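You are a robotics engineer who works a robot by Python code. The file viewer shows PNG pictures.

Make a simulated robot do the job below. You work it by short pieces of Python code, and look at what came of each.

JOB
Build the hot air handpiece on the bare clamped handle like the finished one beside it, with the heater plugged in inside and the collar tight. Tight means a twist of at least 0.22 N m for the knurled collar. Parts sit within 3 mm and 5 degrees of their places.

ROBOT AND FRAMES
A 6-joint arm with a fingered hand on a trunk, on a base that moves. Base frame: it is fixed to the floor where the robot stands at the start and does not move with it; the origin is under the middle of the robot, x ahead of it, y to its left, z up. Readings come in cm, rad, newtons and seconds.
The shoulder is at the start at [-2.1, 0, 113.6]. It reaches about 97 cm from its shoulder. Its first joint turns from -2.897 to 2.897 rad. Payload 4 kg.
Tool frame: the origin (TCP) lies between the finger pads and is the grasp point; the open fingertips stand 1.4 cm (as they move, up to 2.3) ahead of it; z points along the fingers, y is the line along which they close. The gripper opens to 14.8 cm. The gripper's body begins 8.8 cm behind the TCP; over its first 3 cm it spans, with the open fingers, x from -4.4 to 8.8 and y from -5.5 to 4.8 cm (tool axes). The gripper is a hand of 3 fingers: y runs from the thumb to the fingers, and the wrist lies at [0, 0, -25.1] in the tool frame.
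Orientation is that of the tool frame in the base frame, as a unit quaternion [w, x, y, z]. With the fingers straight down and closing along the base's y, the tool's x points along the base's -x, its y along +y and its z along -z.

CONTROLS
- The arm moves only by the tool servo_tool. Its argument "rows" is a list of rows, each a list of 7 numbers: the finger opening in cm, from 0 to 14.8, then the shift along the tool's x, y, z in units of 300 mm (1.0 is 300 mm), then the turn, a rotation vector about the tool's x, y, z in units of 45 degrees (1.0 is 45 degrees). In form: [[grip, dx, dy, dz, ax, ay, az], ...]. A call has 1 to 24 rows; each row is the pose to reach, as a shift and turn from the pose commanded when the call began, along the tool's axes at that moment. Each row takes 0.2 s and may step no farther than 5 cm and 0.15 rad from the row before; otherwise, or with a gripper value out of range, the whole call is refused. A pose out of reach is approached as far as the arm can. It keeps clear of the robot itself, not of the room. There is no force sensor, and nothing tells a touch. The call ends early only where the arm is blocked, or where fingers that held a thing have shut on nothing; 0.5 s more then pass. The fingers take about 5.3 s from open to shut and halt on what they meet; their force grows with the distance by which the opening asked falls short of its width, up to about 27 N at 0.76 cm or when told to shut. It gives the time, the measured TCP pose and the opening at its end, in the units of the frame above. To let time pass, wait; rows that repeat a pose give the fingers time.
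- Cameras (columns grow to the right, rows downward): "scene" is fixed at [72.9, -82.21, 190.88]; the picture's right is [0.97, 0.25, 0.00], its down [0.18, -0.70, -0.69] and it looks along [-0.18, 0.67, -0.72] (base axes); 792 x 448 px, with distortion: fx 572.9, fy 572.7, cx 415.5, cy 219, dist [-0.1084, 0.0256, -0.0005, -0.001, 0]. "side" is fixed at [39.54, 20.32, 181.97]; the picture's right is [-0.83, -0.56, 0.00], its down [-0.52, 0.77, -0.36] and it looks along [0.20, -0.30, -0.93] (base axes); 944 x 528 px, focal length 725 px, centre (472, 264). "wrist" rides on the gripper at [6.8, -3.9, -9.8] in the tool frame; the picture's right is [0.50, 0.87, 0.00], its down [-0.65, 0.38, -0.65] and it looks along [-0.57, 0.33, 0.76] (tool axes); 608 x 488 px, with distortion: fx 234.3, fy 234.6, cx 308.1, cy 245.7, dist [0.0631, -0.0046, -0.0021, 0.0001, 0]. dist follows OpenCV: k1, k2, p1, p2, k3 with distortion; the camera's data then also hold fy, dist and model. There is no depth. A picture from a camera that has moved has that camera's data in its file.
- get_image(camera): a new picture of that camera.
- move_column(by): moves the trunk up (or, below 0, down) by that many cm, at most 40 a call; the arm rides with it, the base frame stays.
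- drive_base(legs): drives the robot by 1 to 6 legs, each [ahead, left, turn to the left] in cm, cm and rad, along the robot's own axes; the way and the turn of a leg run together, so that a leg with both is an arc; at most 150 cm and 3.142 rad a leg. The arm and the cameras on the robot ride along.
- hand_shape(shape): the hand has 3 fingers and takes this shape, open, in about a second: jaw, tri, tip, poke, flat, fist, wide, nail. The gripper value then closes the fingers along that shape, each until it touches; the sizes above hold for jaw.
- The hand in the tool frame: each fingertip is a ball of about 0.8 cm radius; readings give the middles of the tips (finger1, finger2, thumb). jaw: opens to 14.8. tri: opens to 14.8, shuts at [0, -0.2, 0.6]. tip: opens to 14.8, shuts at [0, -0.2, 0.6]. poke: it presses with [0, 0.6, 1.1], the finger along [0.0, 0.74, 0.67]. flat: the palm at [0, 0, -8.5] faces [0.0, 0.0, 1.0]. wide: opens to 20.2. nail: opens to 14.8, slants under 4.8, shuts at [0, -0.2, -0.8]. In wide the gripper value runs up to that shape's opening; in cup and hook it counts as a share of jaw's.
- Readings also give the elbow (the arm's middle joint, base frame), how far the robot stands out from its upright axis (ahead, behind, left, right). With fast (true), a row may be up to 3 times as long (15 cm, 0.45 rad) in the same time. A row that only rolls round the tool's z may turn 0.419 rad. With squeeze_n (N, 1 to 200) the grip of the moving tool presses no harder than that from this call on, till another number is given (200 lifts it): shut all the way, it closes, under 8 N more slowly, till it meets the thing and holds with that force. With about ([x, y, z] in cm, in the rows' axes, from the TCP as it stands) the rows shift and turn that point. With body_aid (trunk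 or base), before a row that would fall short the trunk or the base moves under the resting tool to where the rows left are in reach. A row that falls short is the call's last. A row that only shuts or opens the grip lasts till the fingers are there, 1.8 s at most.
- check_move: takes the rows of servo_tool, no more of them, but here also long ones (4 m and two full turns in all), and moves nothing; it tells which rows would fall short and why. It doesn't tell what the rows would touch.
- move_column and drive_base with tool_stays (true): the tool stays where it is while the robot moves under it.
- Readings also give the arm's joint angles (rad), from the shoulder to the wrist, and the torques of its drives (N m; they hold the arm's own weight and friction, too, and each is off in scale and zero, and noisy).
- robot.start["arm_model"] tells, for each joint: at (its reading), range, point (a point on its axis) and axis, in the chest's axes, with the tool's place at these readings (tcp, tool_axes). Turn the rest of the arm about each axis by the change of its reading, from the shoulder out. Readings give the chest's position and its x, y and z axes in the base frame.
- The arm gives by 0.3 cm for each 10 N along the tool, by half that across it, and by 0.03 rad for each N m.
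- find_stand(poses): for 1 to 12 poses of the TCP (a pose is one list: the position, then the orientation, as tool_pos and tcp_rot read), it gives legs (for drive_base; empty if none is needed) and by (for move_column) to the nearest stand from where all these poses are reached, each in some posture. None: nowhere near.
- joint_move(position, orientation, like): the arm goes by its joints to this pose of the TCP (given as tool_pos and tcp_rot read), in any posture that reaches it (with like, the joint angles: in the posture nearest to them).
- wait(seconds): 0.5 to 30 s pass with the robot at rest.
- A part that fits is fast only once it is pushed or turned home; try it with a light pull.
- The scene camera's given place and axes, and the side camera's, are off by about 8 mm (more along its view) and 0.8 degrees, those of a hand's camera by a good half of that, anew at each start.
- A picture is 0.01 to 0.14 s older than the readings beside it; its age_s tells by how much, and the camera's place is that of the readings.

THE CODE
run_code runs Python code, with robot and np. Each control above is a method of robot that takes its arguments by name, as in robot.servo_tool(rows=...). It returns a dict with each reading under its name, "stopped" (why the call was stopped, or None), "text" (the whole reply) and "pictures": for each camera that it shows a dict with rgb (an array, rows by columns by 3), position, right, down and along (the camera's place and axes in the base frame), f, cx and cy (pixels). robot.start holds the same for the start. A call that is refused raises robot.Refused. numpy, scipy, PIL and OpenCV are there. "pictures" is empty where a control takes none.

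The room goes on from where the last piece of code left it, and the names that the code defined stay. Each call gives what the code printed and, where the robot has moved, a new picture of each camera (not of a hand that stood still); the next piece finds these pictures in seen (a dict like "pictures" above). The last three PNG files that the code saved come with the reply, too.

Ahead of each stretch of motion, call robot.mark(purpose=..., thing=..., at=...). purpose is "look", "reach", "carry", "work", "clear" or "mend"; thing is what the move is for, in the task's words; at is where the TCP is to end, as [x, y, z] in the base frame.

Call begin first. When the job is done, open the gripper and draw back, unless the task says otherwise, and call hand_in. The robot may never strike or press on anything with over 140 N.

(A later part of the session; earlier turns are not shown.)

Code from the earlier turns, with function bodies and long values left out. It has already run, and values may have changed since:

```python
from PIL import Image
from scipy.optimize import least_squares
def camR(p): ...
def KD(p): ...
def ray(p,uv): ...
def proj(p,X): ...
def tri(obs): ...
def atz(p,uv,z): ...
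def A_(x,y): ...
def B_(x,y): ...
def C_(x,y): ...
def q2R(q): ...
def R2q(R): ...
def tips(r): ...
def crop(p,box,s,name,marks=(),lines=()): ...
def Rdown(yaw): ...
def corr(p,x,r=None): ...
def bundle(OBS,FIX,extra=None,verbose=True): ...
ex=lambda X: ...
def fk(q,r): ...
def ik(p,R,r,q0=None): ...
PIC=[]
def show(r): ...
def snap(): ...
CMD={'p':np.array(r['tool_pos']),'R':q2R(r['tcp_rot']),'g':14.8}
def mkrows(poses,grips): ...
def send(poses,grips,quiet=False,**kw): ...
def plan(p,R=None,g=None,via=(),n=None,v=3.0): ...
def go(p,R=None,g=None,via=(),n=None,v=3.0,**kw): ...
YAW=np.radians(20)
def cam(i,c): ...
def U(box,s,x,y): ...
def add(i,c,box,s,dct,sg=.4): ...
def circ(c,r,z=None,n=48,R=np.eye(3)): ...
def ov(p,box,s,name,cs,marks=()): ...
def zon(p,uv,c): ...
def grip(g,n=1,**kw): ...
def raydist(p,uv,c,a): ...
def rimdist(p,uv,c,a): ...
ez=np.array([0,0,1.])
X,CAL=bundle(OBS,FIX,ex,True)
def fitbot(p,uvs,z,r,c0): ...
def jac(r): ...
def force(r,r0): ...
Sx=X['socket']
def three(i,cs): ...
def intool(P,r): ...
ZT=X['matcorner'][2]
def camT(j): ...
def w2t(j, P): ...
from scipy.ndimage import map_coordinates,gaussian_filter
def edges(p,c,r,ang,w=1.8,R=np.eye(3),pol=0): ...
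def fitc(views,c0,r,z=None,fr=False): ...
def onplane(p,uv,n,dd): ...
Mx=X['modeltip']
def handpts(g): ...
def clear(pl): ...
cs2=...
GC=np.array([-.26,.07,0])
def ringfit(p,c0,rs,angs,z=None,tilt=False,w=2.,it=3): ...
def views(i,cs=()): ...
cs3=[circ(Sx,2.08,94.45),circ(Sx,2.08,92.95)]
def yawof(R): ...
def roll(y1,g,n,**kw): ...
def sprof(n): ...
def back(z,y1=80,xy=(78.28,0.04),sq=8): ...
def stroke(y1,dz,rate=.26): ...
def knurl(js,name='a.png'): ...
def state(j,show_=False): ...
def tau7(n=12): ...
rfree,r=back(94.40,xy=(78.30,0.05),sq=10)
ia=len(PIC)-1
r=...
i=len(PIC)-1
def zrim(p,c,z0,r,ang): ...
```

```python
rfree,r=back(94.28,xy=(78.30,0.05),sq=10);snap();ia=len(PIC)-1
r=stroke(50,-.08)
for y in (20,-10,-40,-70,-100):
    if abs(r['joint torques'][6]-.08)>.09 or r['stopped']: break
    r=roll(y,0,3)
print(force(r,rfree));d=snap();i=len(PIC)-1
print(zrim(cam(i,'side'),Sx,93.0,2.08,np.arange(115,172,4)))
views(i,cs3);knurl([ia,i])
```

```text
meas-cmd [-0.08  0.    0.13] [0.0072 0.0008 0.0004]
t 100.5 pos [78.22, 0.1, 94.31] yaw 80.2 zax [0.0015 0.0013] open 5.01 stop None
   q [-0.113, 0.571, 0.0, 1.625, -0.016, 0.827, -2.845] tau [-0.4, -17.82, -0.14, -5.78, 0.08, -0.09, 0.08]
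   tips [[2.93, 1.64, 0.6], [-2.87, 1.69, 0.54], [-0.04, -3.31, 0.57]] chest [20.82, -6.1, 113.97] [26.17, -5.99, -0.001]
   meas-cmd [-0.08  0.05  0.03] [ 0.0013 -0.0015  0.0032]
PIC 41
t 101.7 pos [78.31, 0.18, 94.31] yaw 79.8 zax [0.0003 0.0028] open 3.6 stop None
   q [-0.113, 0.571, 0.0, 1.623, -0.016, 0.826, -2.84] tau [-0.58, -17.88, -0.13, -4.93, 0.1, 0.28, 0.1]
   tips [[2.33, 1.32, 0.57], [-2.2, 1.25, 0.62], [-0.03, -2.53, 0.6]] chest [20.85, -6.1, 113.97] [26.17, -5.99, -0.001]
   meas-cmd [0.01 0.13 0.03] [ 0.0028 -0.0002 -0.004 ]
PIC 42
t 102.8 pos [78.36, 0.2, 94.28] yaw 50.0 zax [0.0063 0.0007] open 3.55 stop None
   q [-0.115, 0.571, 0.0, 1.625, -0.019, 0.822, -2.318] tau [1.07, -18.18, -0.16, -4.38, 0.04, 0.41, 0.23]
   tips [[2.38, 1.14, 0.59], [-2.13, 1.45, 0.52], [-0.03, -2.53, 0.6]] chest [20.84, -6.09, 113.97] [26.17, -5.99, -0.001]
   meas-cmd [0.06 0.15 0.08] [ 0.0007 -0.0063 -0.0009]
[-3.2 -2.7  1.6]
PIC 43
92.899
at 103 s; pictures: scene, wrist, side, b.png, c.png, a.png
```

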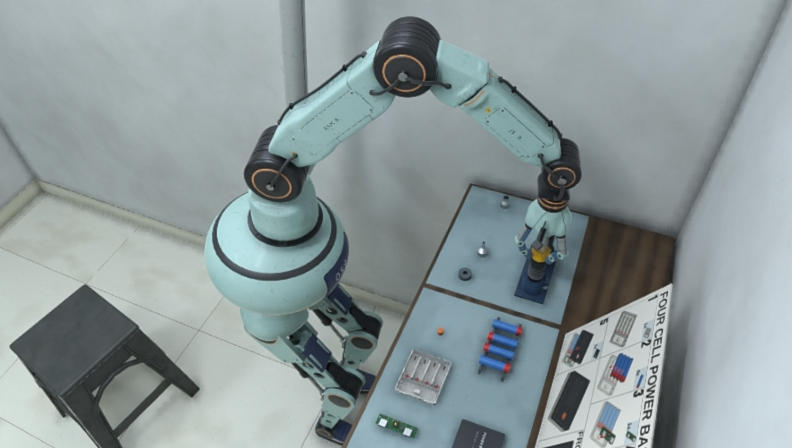

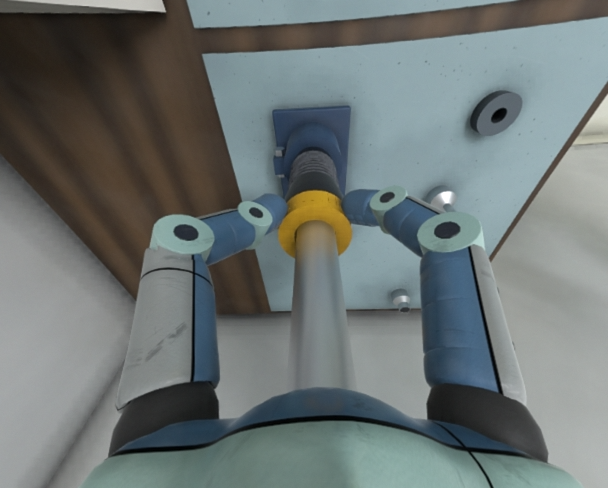

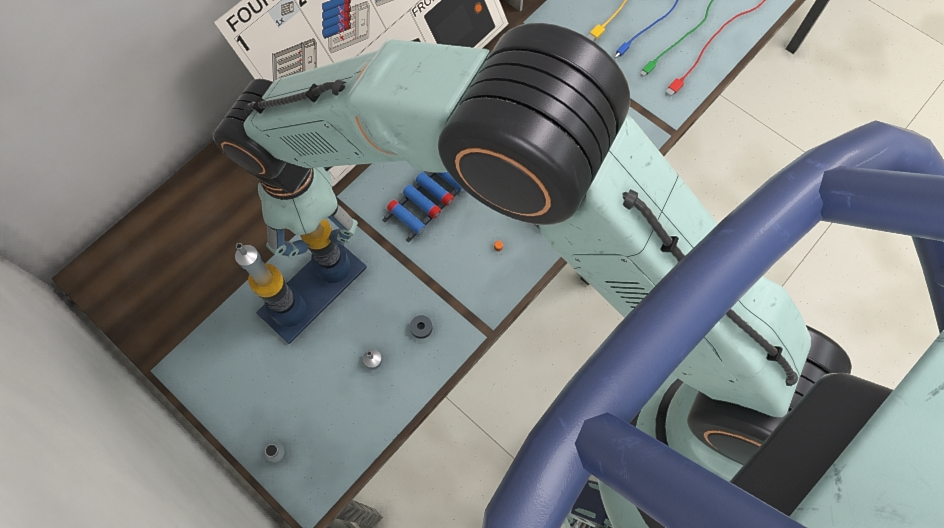

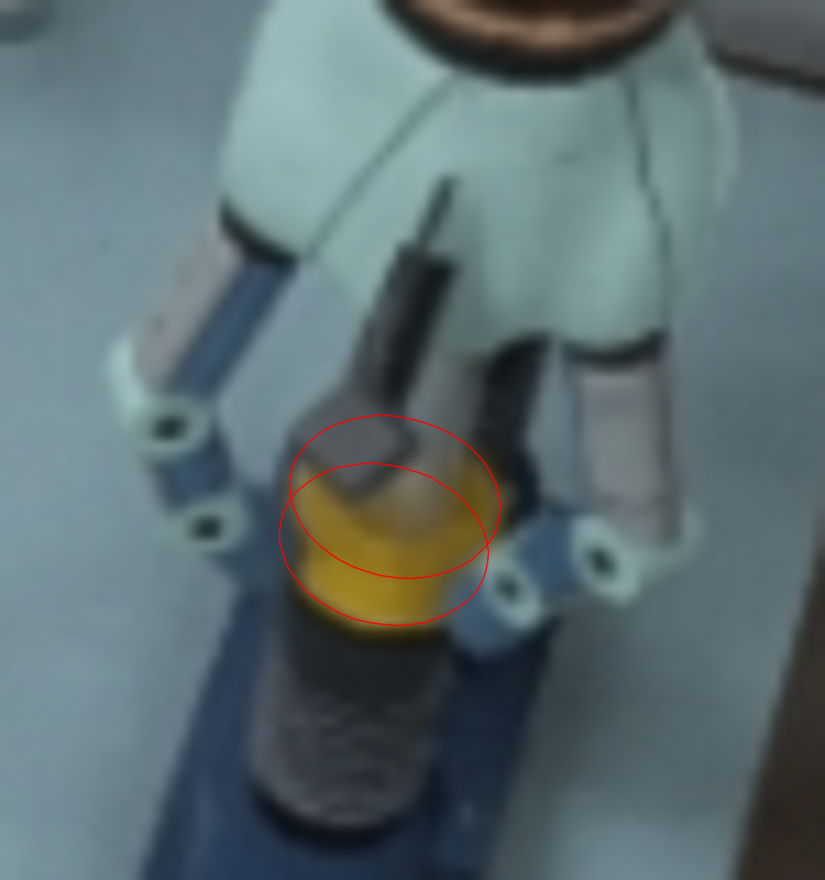

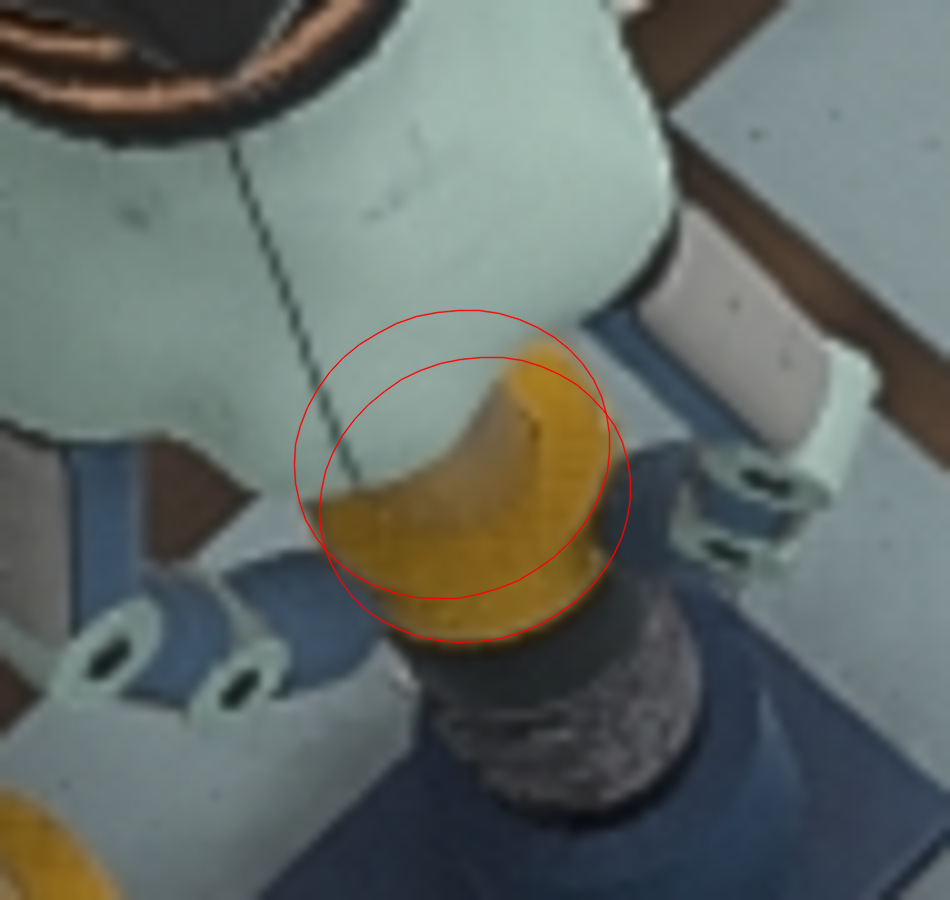

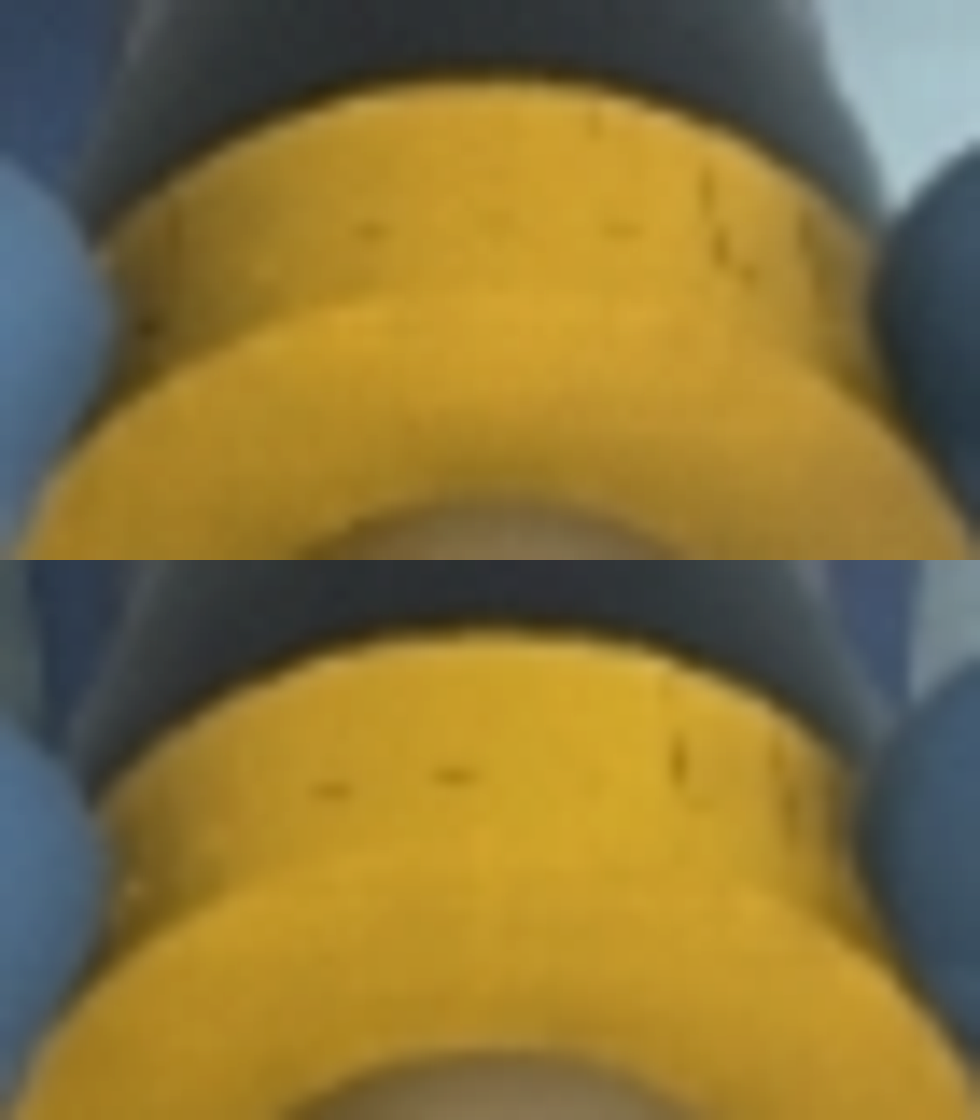

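```python
js=[i]
for k,y in enumerate((40,31,23,15)):
    r=roll(y,0,2,**({'squeeze_n':22} if k==0 else {}));snap();js.append(len(PIC)-1)
    if r['joint torques'][6]>.43 or r['stopped']: break
Image.fromarray(np.vstack([crop(PIC[j]['wrist'],(270,185,360,215),10,None) for j in js])).save('a.png')
```

```text
t 103.7 pos [78.27, 0.05, 94.29] yaw 40.5 zax [0.0075 0.0028] open 3.6 stop None
   q [-0.112, 0.571, 0.0, 1.628, -0.014, 0.815, -2.157] tau [0.16, -17.2, -0.2, -4.58, 0.3, 0.68, 0.35]
   tips [[2.28, 1.09, 0.54], [-1.97, 1.44, 0.45], [-0.03, -2.53, 0.6]] chest [20.86, -6.1, 113.97] [26.17, -5.99, -0.001]
   meas-cmd [-0.03  0.    0.09] [ 0.0027 -0.0075  0.0086]
PIC 44
t 104.6 pos [78.3, 0.05, 94.29] yaw 32.2 zax [ 0.005  -0.0027] open 3.58 stop None
   q [-0.115, 0.572, 0.0, 1.625, -0.021, 0.82, -2.002] tau [0.42, -17.39, -0.13, -4.19, 0.37, 0.81, 0.53]
   tips [[2.37, 1.09, 0.56], [-1.97, 1.44, 0.45], [-0.03, -2.53, 0.6]] chest [20.86, -6.09, 113.97] [26.17, -5.99, -0.001]
   meas-cmd [0.   0.   0.09] [-0.0028 -0.0049  0.0202]
PIC 45
at 105 s; pictures: scene, wrist, side, a.png
```

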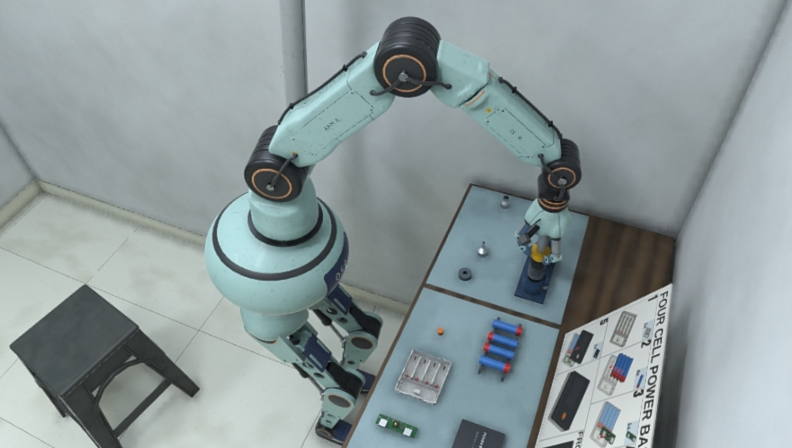

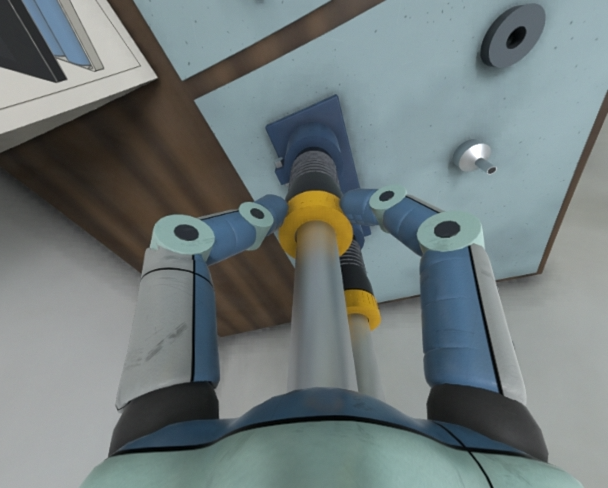

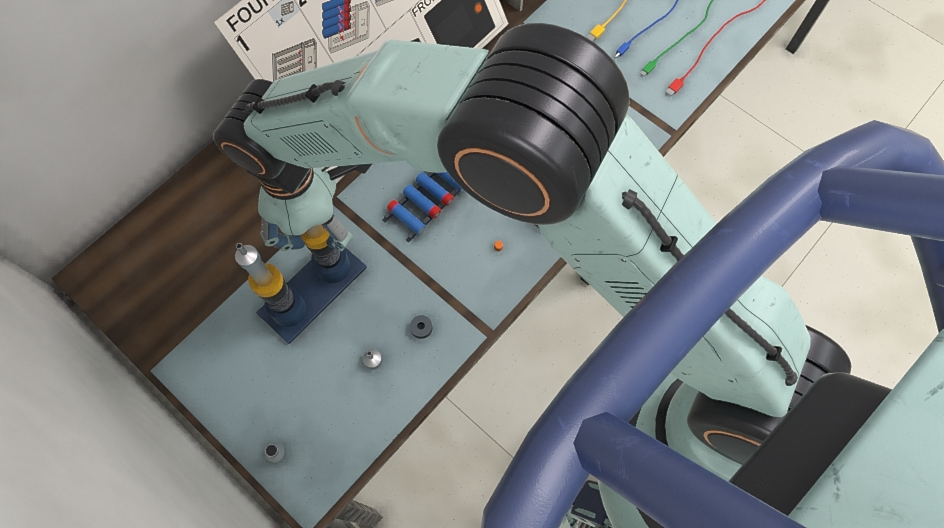

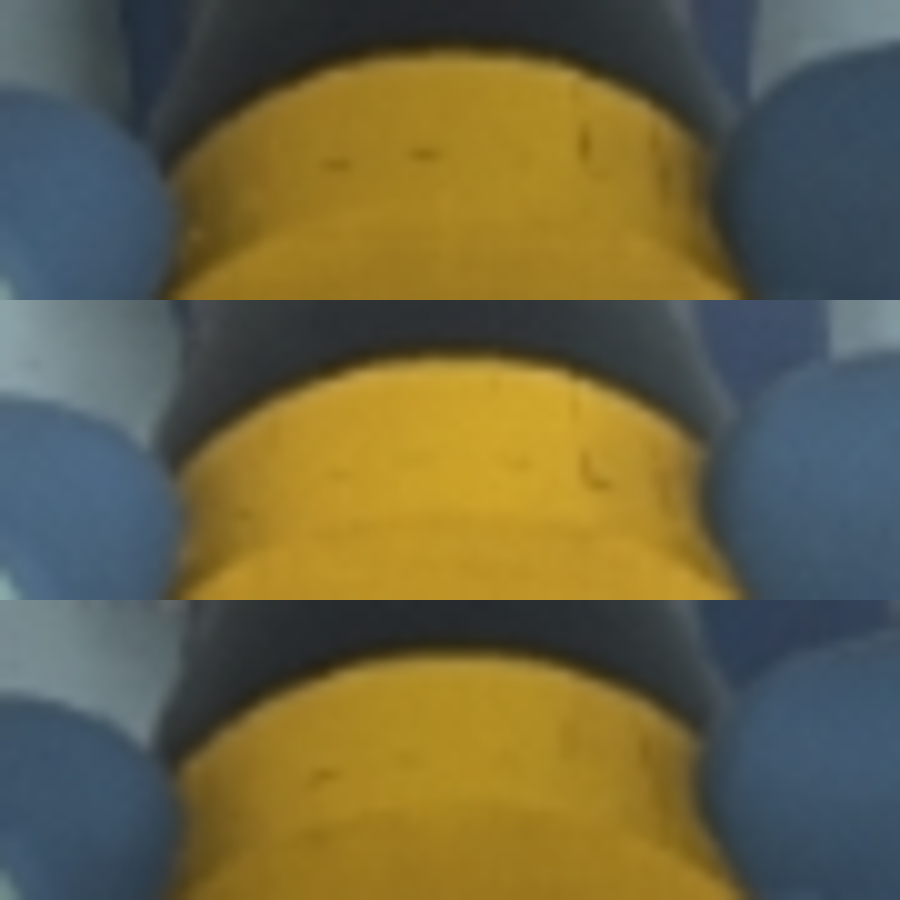

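```python
robot.mark(purpose='clear',thing='knurled collar',at=[78.3,0.05,105])
r=grip(5.1);assert r['opening']>4.6
Nx=X['nozzletip'];print(Nx)
pl=plan([65.05,7.99,87.5],Rdown(YAW),5.1,via=[[78.3,0.05,103],[78.3,0.05,107.5],[66,7.5,106.5],[65.05,7.99,96]],n=17)
pl=(pl[0],[5.1]*8+[3.8]*9)
c=clear(pl);print(c,np.round([p for p,R in pl[0]],1).tolist())
if c['model']>.8 and c['work']>.9:
    robot.mark(purpose='reach',thing='thin nozzle',at=[65.05,7.99,81.5])
    r=send(*pl);d=snap();i=len(PIC)-1
    csn=[circ(Nx,.36),circ(Nx,1.3,ZT+1.4),circ(Nx,1.3,ZT)]
    ov(cam(i,'wrist'),(260,140,370,260),8,'a.png',csn);
    ov(cam(i,'scene'),(505,180,590,285),10,'b.png',cs3+cs2[1:]);
    ov(cam(i,'side'),(220,185,365,315),7,'c.png',cs3+cs2[1:]);
```

```text
t 105.6 pos [78.26, 0.2, 94.24] yaw 31.0 zax [0.0039 0.0011] open 5.1 stop None
   q [-0.113, 0.571, 0.0, 1.627, -0.019, 0.82, -1.986] tau [-0.6, -18.12, -0.09, -5.89, 0.06, 0.03, 0.09]
   tips [[2.92, 1.74, 0.63], [-2.88, 1.69, 0.6], [0.01, -3.41, 0.65]] chest [20.82, -6.1, 113.97] [26.17, -5.99, -0.001]
   meas-cmd [-0.04  0.15  0.04] [ 0.0011 -0.0039 -0.0007]
[65.18395366  8.18436397 84.21152142]
{'model': np.float64(1.62), 'work': np.float64(1.23)} [[78.3, 0.0, 95.1], [78.3, 0.1, 96.6], [78.3, 0.0, 98.6], [78.3, 0.0, 101.1], [78.3, 0.0, 104.0], [77.3, 0.7, 106.6], [74.4, 2.4, 107.1], [71.4, 4.2, 106.9], [68.5, 6.0, 106.0], [66.2, 7.4, 103.7], [65.5, 7.8, 100.5], [65.3, 7.9, 97.3], [65.1, 7.9, 94.4], [65.1, 8.0, 91.9], [65.1, 8.0, 89.9], [65.1, 8.0, 88.4], [65.0, 8.0, 87.5]]
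t 109.4 pos [65.08, 8.03, 87.63] yaw 20.3 zax [0.0059 0.0011] open 3.88 stop None
   q [-0.328, 0.503, 0.0, 2.068, -0.087, 0.452, -1.518] tau [-0.84, -15.84, -0.13, -3.43, -0.01, -0.05, 0.1]
   tips [[2.27, 1.26, 0.57], [-2.24, 1.37, 0.63], [0.02, -2.7, 0.66]] chest [20.83, -6.1, 113.97] [26.17, -5.99, -0.001]
   meas-cmd [0.03 0.04 0.13] [ 0.001  -0.0059  0.0049]
PIC 46
at 109 s; pictures: scene, wrist, side, a.png, b.png, c.png
```

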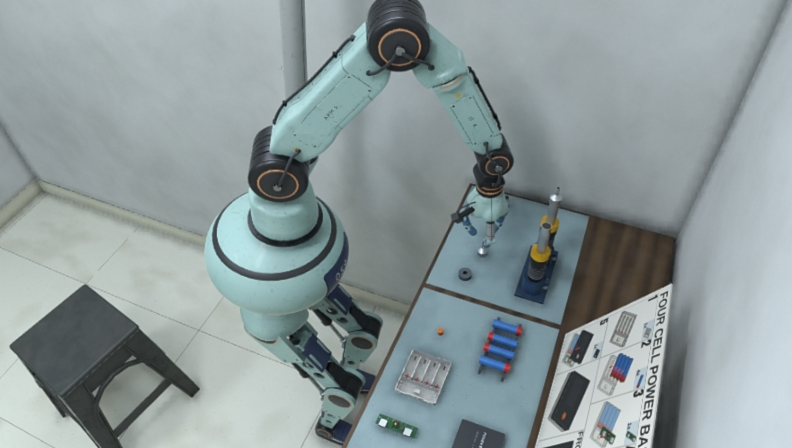

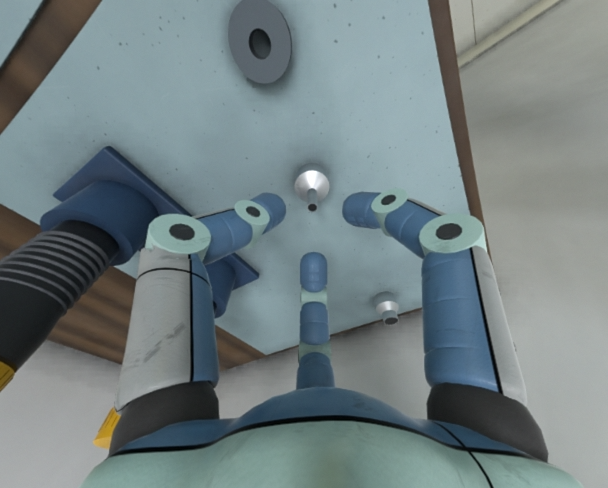

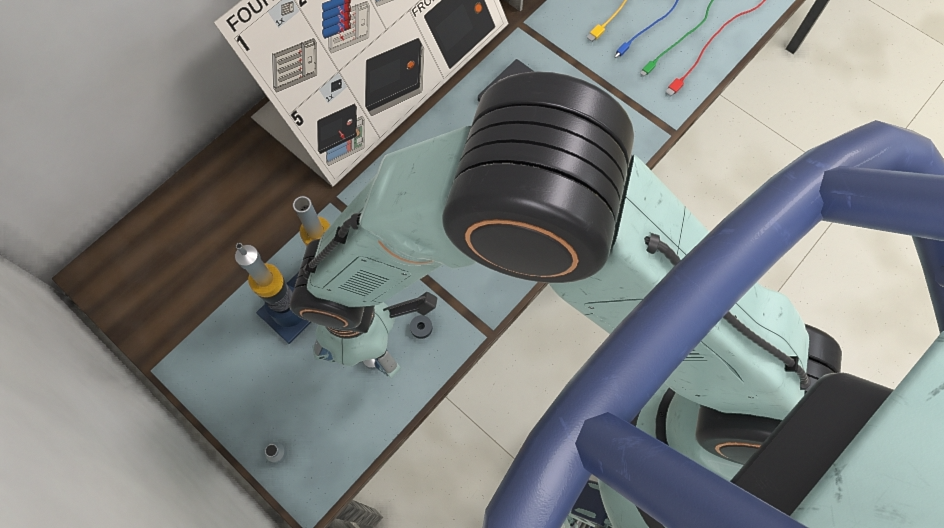

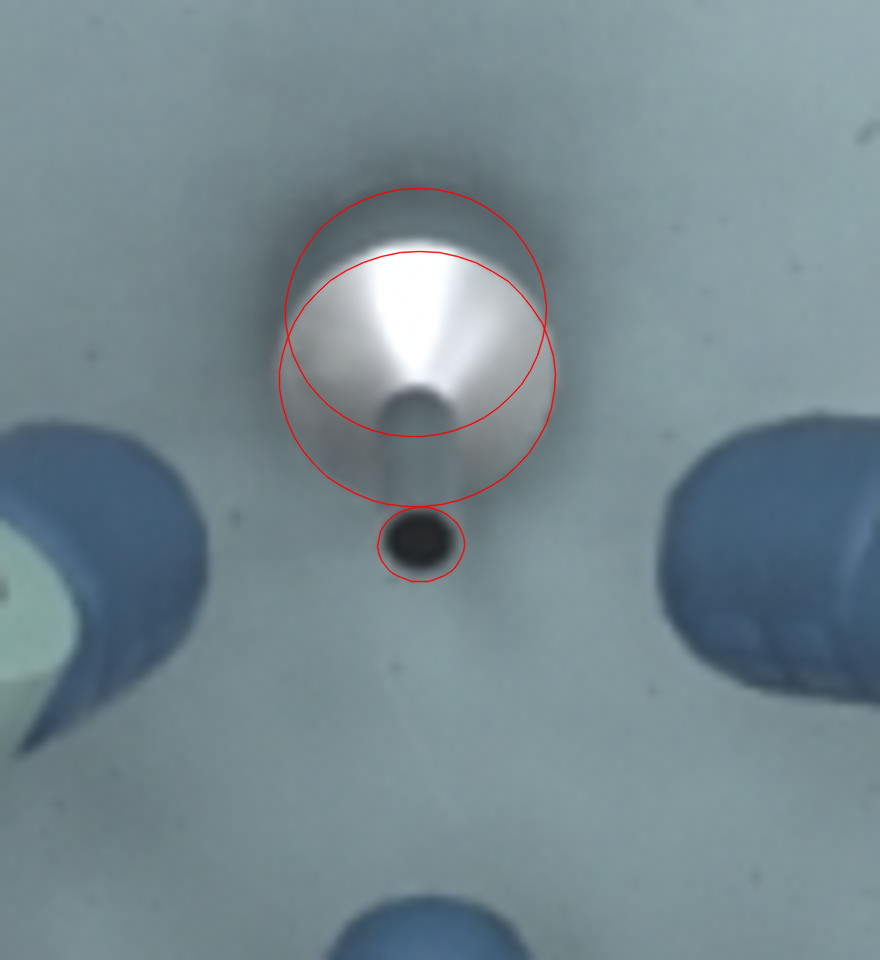

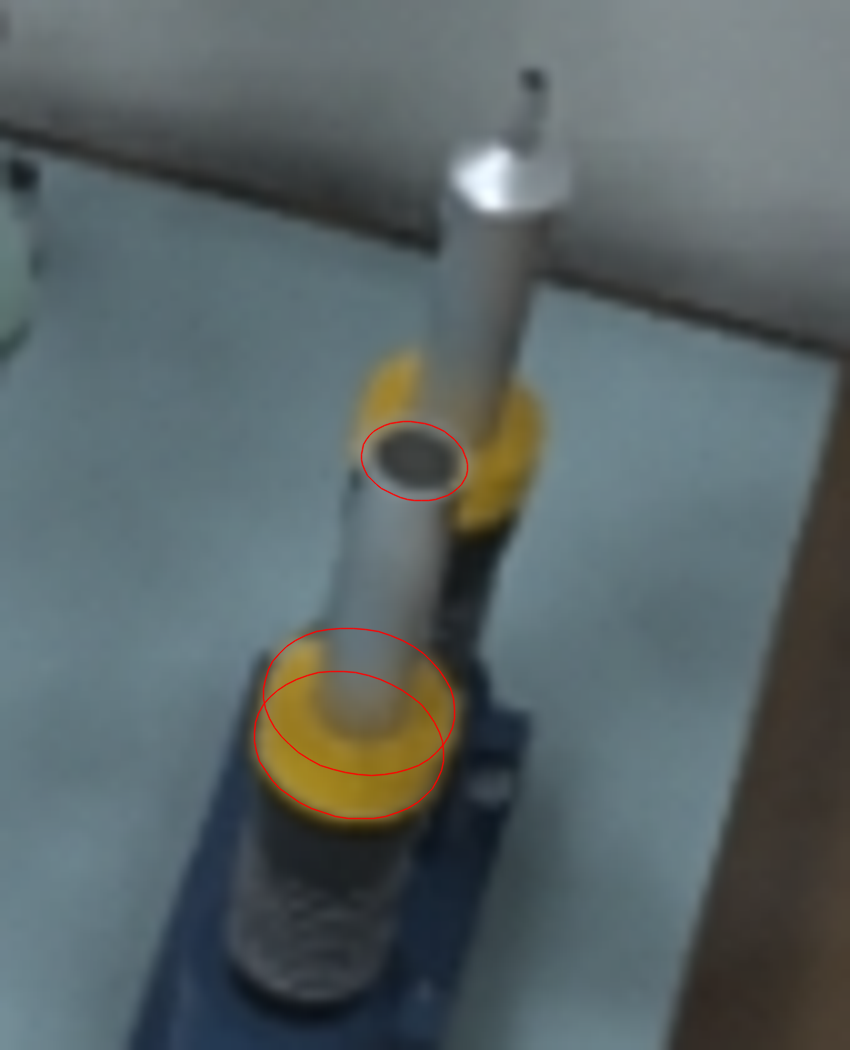

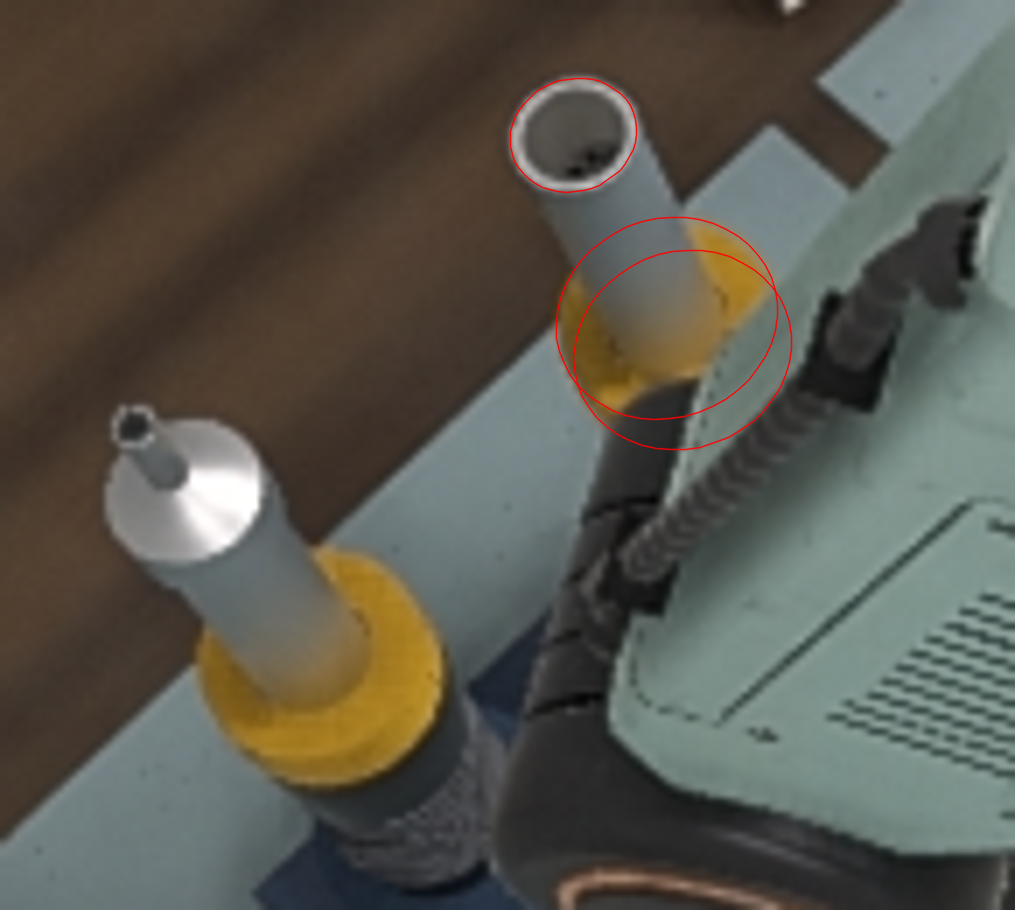

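```python
t=camT(46);nt=atz(t,U((260,140),8,420,541),87.6-84.26);print(nt,CMD['R']@(np.r_[nt[:2],0]-GC))
dxy=(CMD['R']@(np.r_[nt[:2],0]-GC))[:2]
rfree=r
r=go([65.05+dxy[0],7.99+dxy[1],81.4],g=3.4,n=6);print(force(r,rfree));d=snap();i=len(PIC)-1
t=camT(i)
ov(cam(i,'wrist'),(255,170,375,310),7,'a.png',csn);
ov(cam(i,'scene'),(450,210,520,280),12,'b.png',csn,tips(r));
```

```text
[-0.34754296  0.0569786   3.34      ] [0.08671706 0.01770534 0.        ]
t 111.1 pos [65.16, 8.04, 81.77] yaw 20.3 zax [0.0056 0.003 ] open 3.55 stop None
   q [-0.325, 0.646, 0.0, 2.047, -0.117, 0.328, -1.492] tau [-0.91, -15.49, -0.08, -1.56, 0.01, 0.09, 0.11]
   tips [[2.07, 1.23, 0.48], [-2.05, 1.3, 0.61], [0.06, -2.46, 0.59]] chest [20.81, -6.1, 113.97] [26.17, -5.99, -0.001]
   meas-cmd [0.02 0.03 0.37] [ 0.003  -0.0056  0.0049]
[-3.  -0.7  1.2]
PIC 47
at 111 s; pictures: scene, wrist, side, a.png, b.png
```

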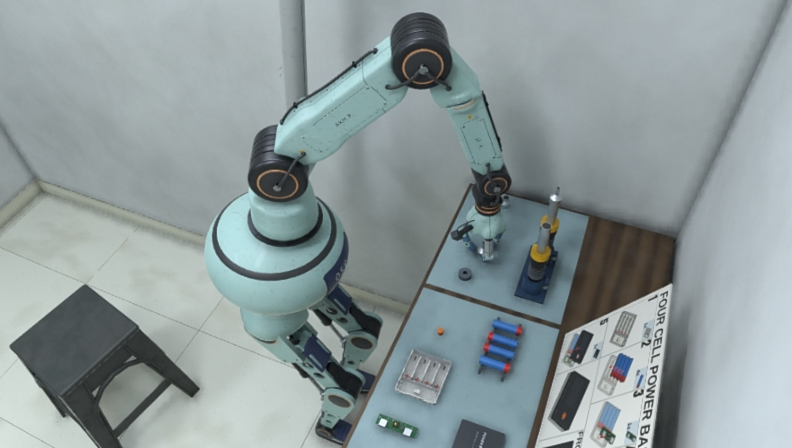

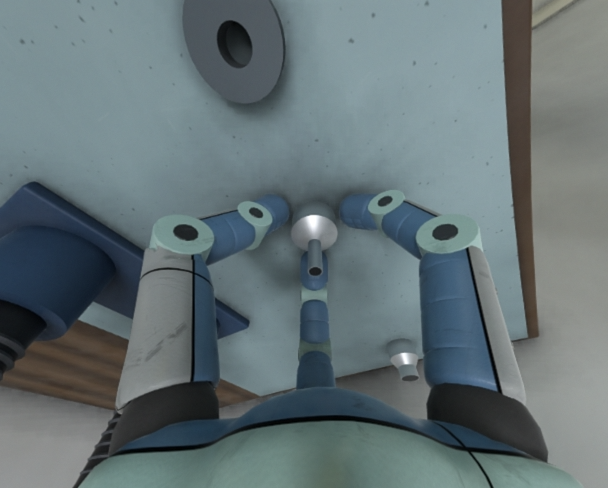

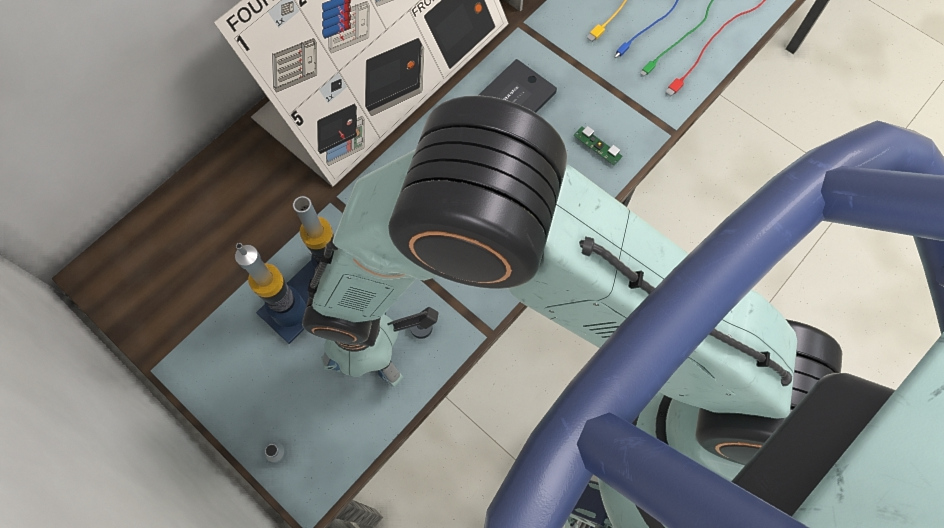

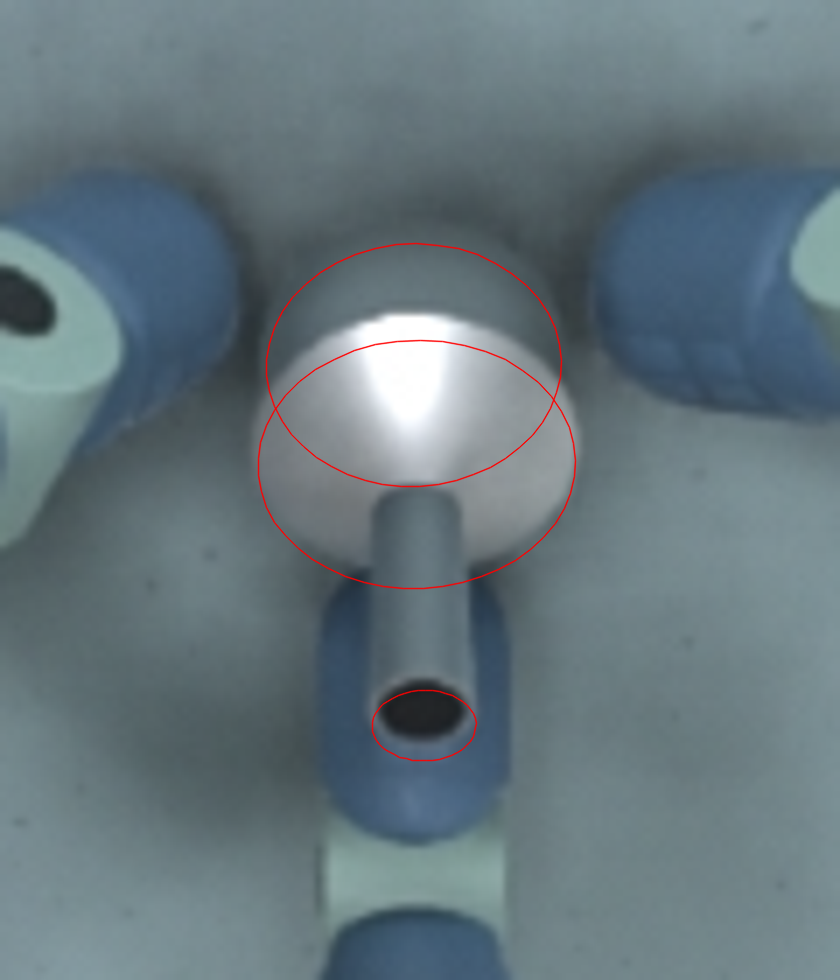

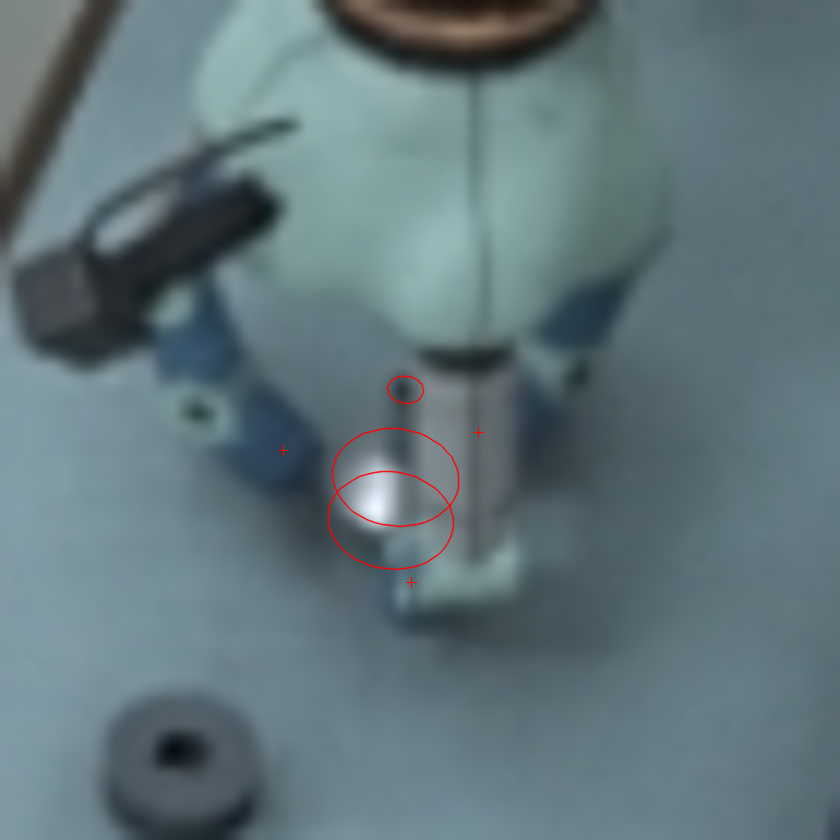

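```python
t=camT(47);c0=atz(t,U((255,170),7,415,455),.45)
v,s,E=ringfit(t,c0,[1.32],[np.r_[-180:125:8]],w=2.5);print('skirt top',v,s,'tip',atz(t,U((255,170),7,422,709),v[2]-2.9))
print(np.round(fk(r['joint angles'],r)[0],2))
r=send([(CMD['p']+[0,0,.2],CMD['R'])]*2,[0,0],squeeze_n=12);d=snap();i=len(PIC)-1
ov(cam(i,'wrist'),(255,170,375,310),7,'a.png',[]);
ov(cam(i,'scene'),(450,210,520,280),12,'b.png',csn,tips(r));
```

```text
skirt top [-0.221  0.051  0.254  0.     0.   ] 0.009 tip [-0.17437994  0.00828344 -2.646     ]
[65.14  8.04 81.65]
t 111.9 pos [65.08, 8.05, 81.79] yaw 20.0 zax [0.0075 0.0034] open 1.7 stop None
   q [-0.325, 0.642, 0.0, 2.047, -0.113, 0.332, -1.496] tau [-0.43, -15.05, -0.1, -2.31, 0.09, 0.0, 0.05]
   tips [[1.64, 0.95, 0.74], [-1.66, 0.99, 0.68], [0.01, -1.94, 0.71]] chest [20.78, -6.03, 114.03] [26.17, -5.99, -0.001]
   meas-cmd [-0.06  0.04  0.19] [ 0.0034 -0.0075  0.0006]
PIC 48
at 112 s; pictures: scene, wrist, side, a.png, b.png
```

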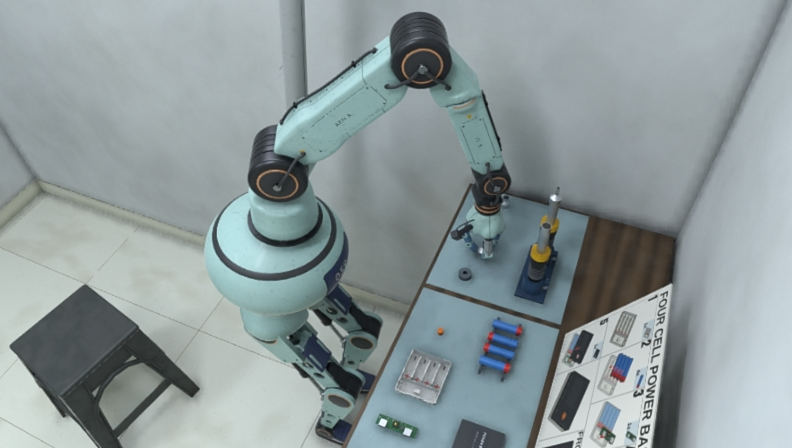

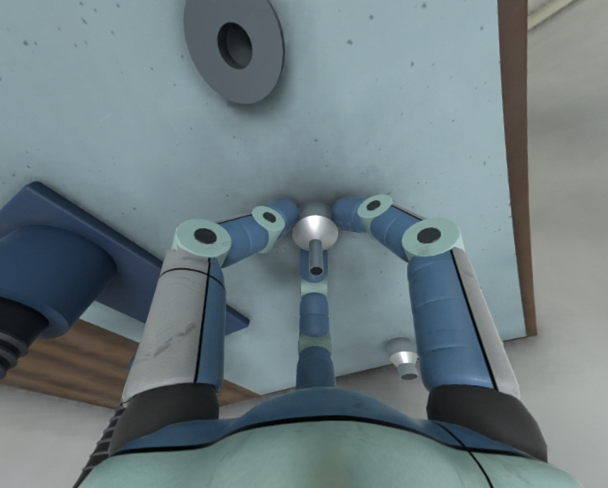

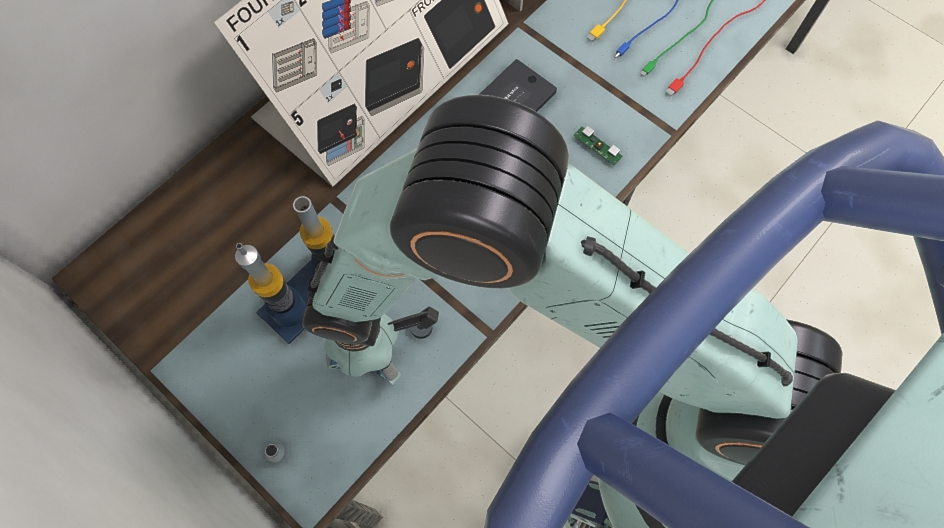

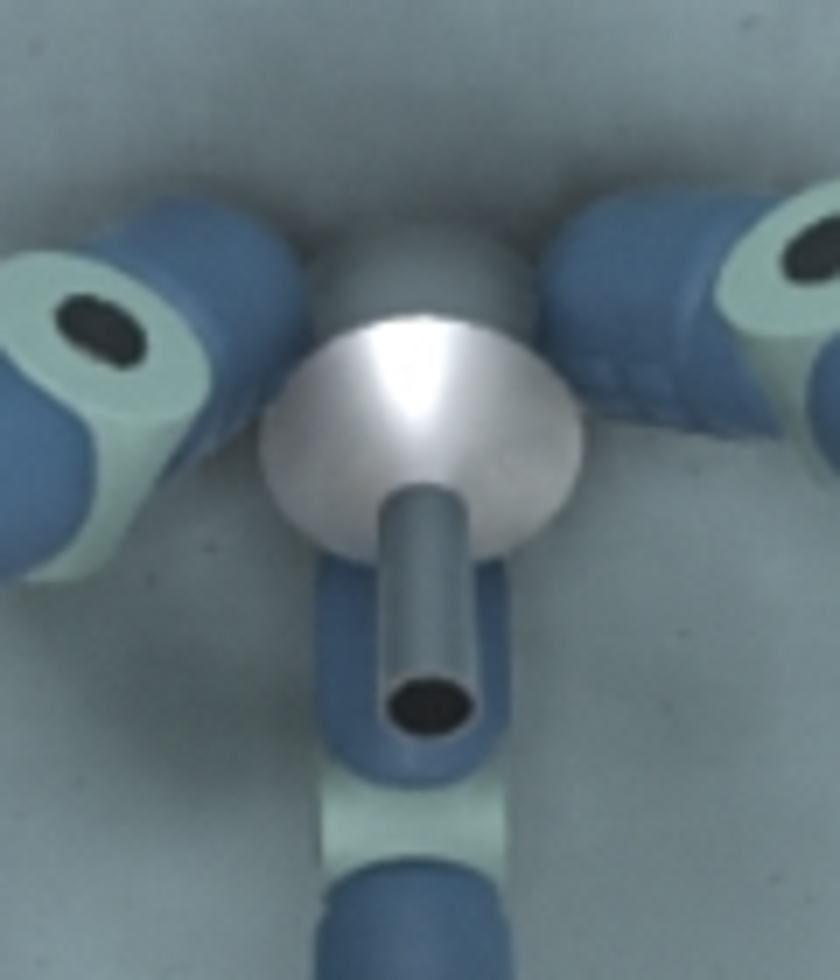

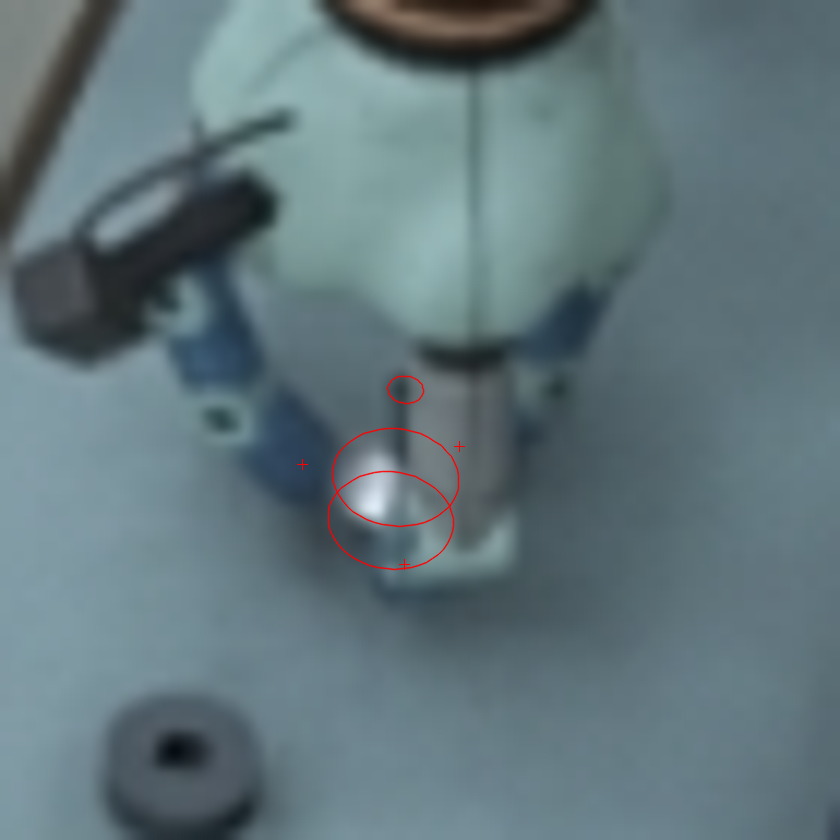

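```python
robot.mark(purpose='carry',thing='thin nozzle',at=[78.3,0.05,102.6])
def nozzle(j,show_=True):
    t=camT(j);g=gaussian_filter(t['rgb'].astype(float).sum(2),2.)[255:290,300:332];k=np.unravel_index(g.argmin(),g.shape);uv=np.array([300+k[1],255+k[0]],float)
    c=atz(t,uv,-2.65);vt,s1,E1=ringfit(t,c,[.29],[np.arange(0,360,15)],z=-2.65)
    uv=proj(t,vt[:3])
    v,s,E=ringfit(t,[-.25,.08,.22],[1.32],[np.r_[-180:125:8]],w=3.,it=4)
    tip=atz(t,uv,v[2]-2.84);print('skirt top',v[:3],s,'tip',np.round(tip,3),'tip px',np.round(uv,2))
    if show_: crop(t,(255,170,375,310),7,'a.png',sum(E+E1,[]))
    return v[:3],tip
r=go(CMD['p']+[0,0,4.5],n=5);d=snap();i=len(PIC)-1
nozzle(47,False);nozzle(i);
ov(cam(i,'scene'),(450,200,520,270),12,'b.png',[],tips(r));
```

```text
t 113.8 pos [65.1, 8.06, 86.21] yaw 20.4 zax [0.0056 0.003 ] open 2.15 stop None
   q [-0.328, 0.536, 0.0, 2.065, -0.094, 0.421, -1.513] tau [-0.74, -15.59, -0.06, -3.57, 0.08, 0.0, 0.06]
   tips [[1.52, 0.92, 0.53], [-1.52, 0.9, 0.63], [0.01, -1.65, 0.52]] chest [20.81, -6.02, 114.03] [26.17, -5.99, -0.001]
   meas-cmd [-0.04  0.05  0.11] [ 0.003  -0.0056  0.0069]
PIC 49
skirt top [-0.221  0.05   0.255] 0.009 tip [-0.245  0.054 -2.585] tip px [314.82 271.06]
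skirt top [-0.308  0.147  0.24 ] 0.027 tip [-0.324  0.155 -2.6  ] tip px [315.78 272.97]
at 114 s; pictures: scene, wrist, side, a.png, b.png
```

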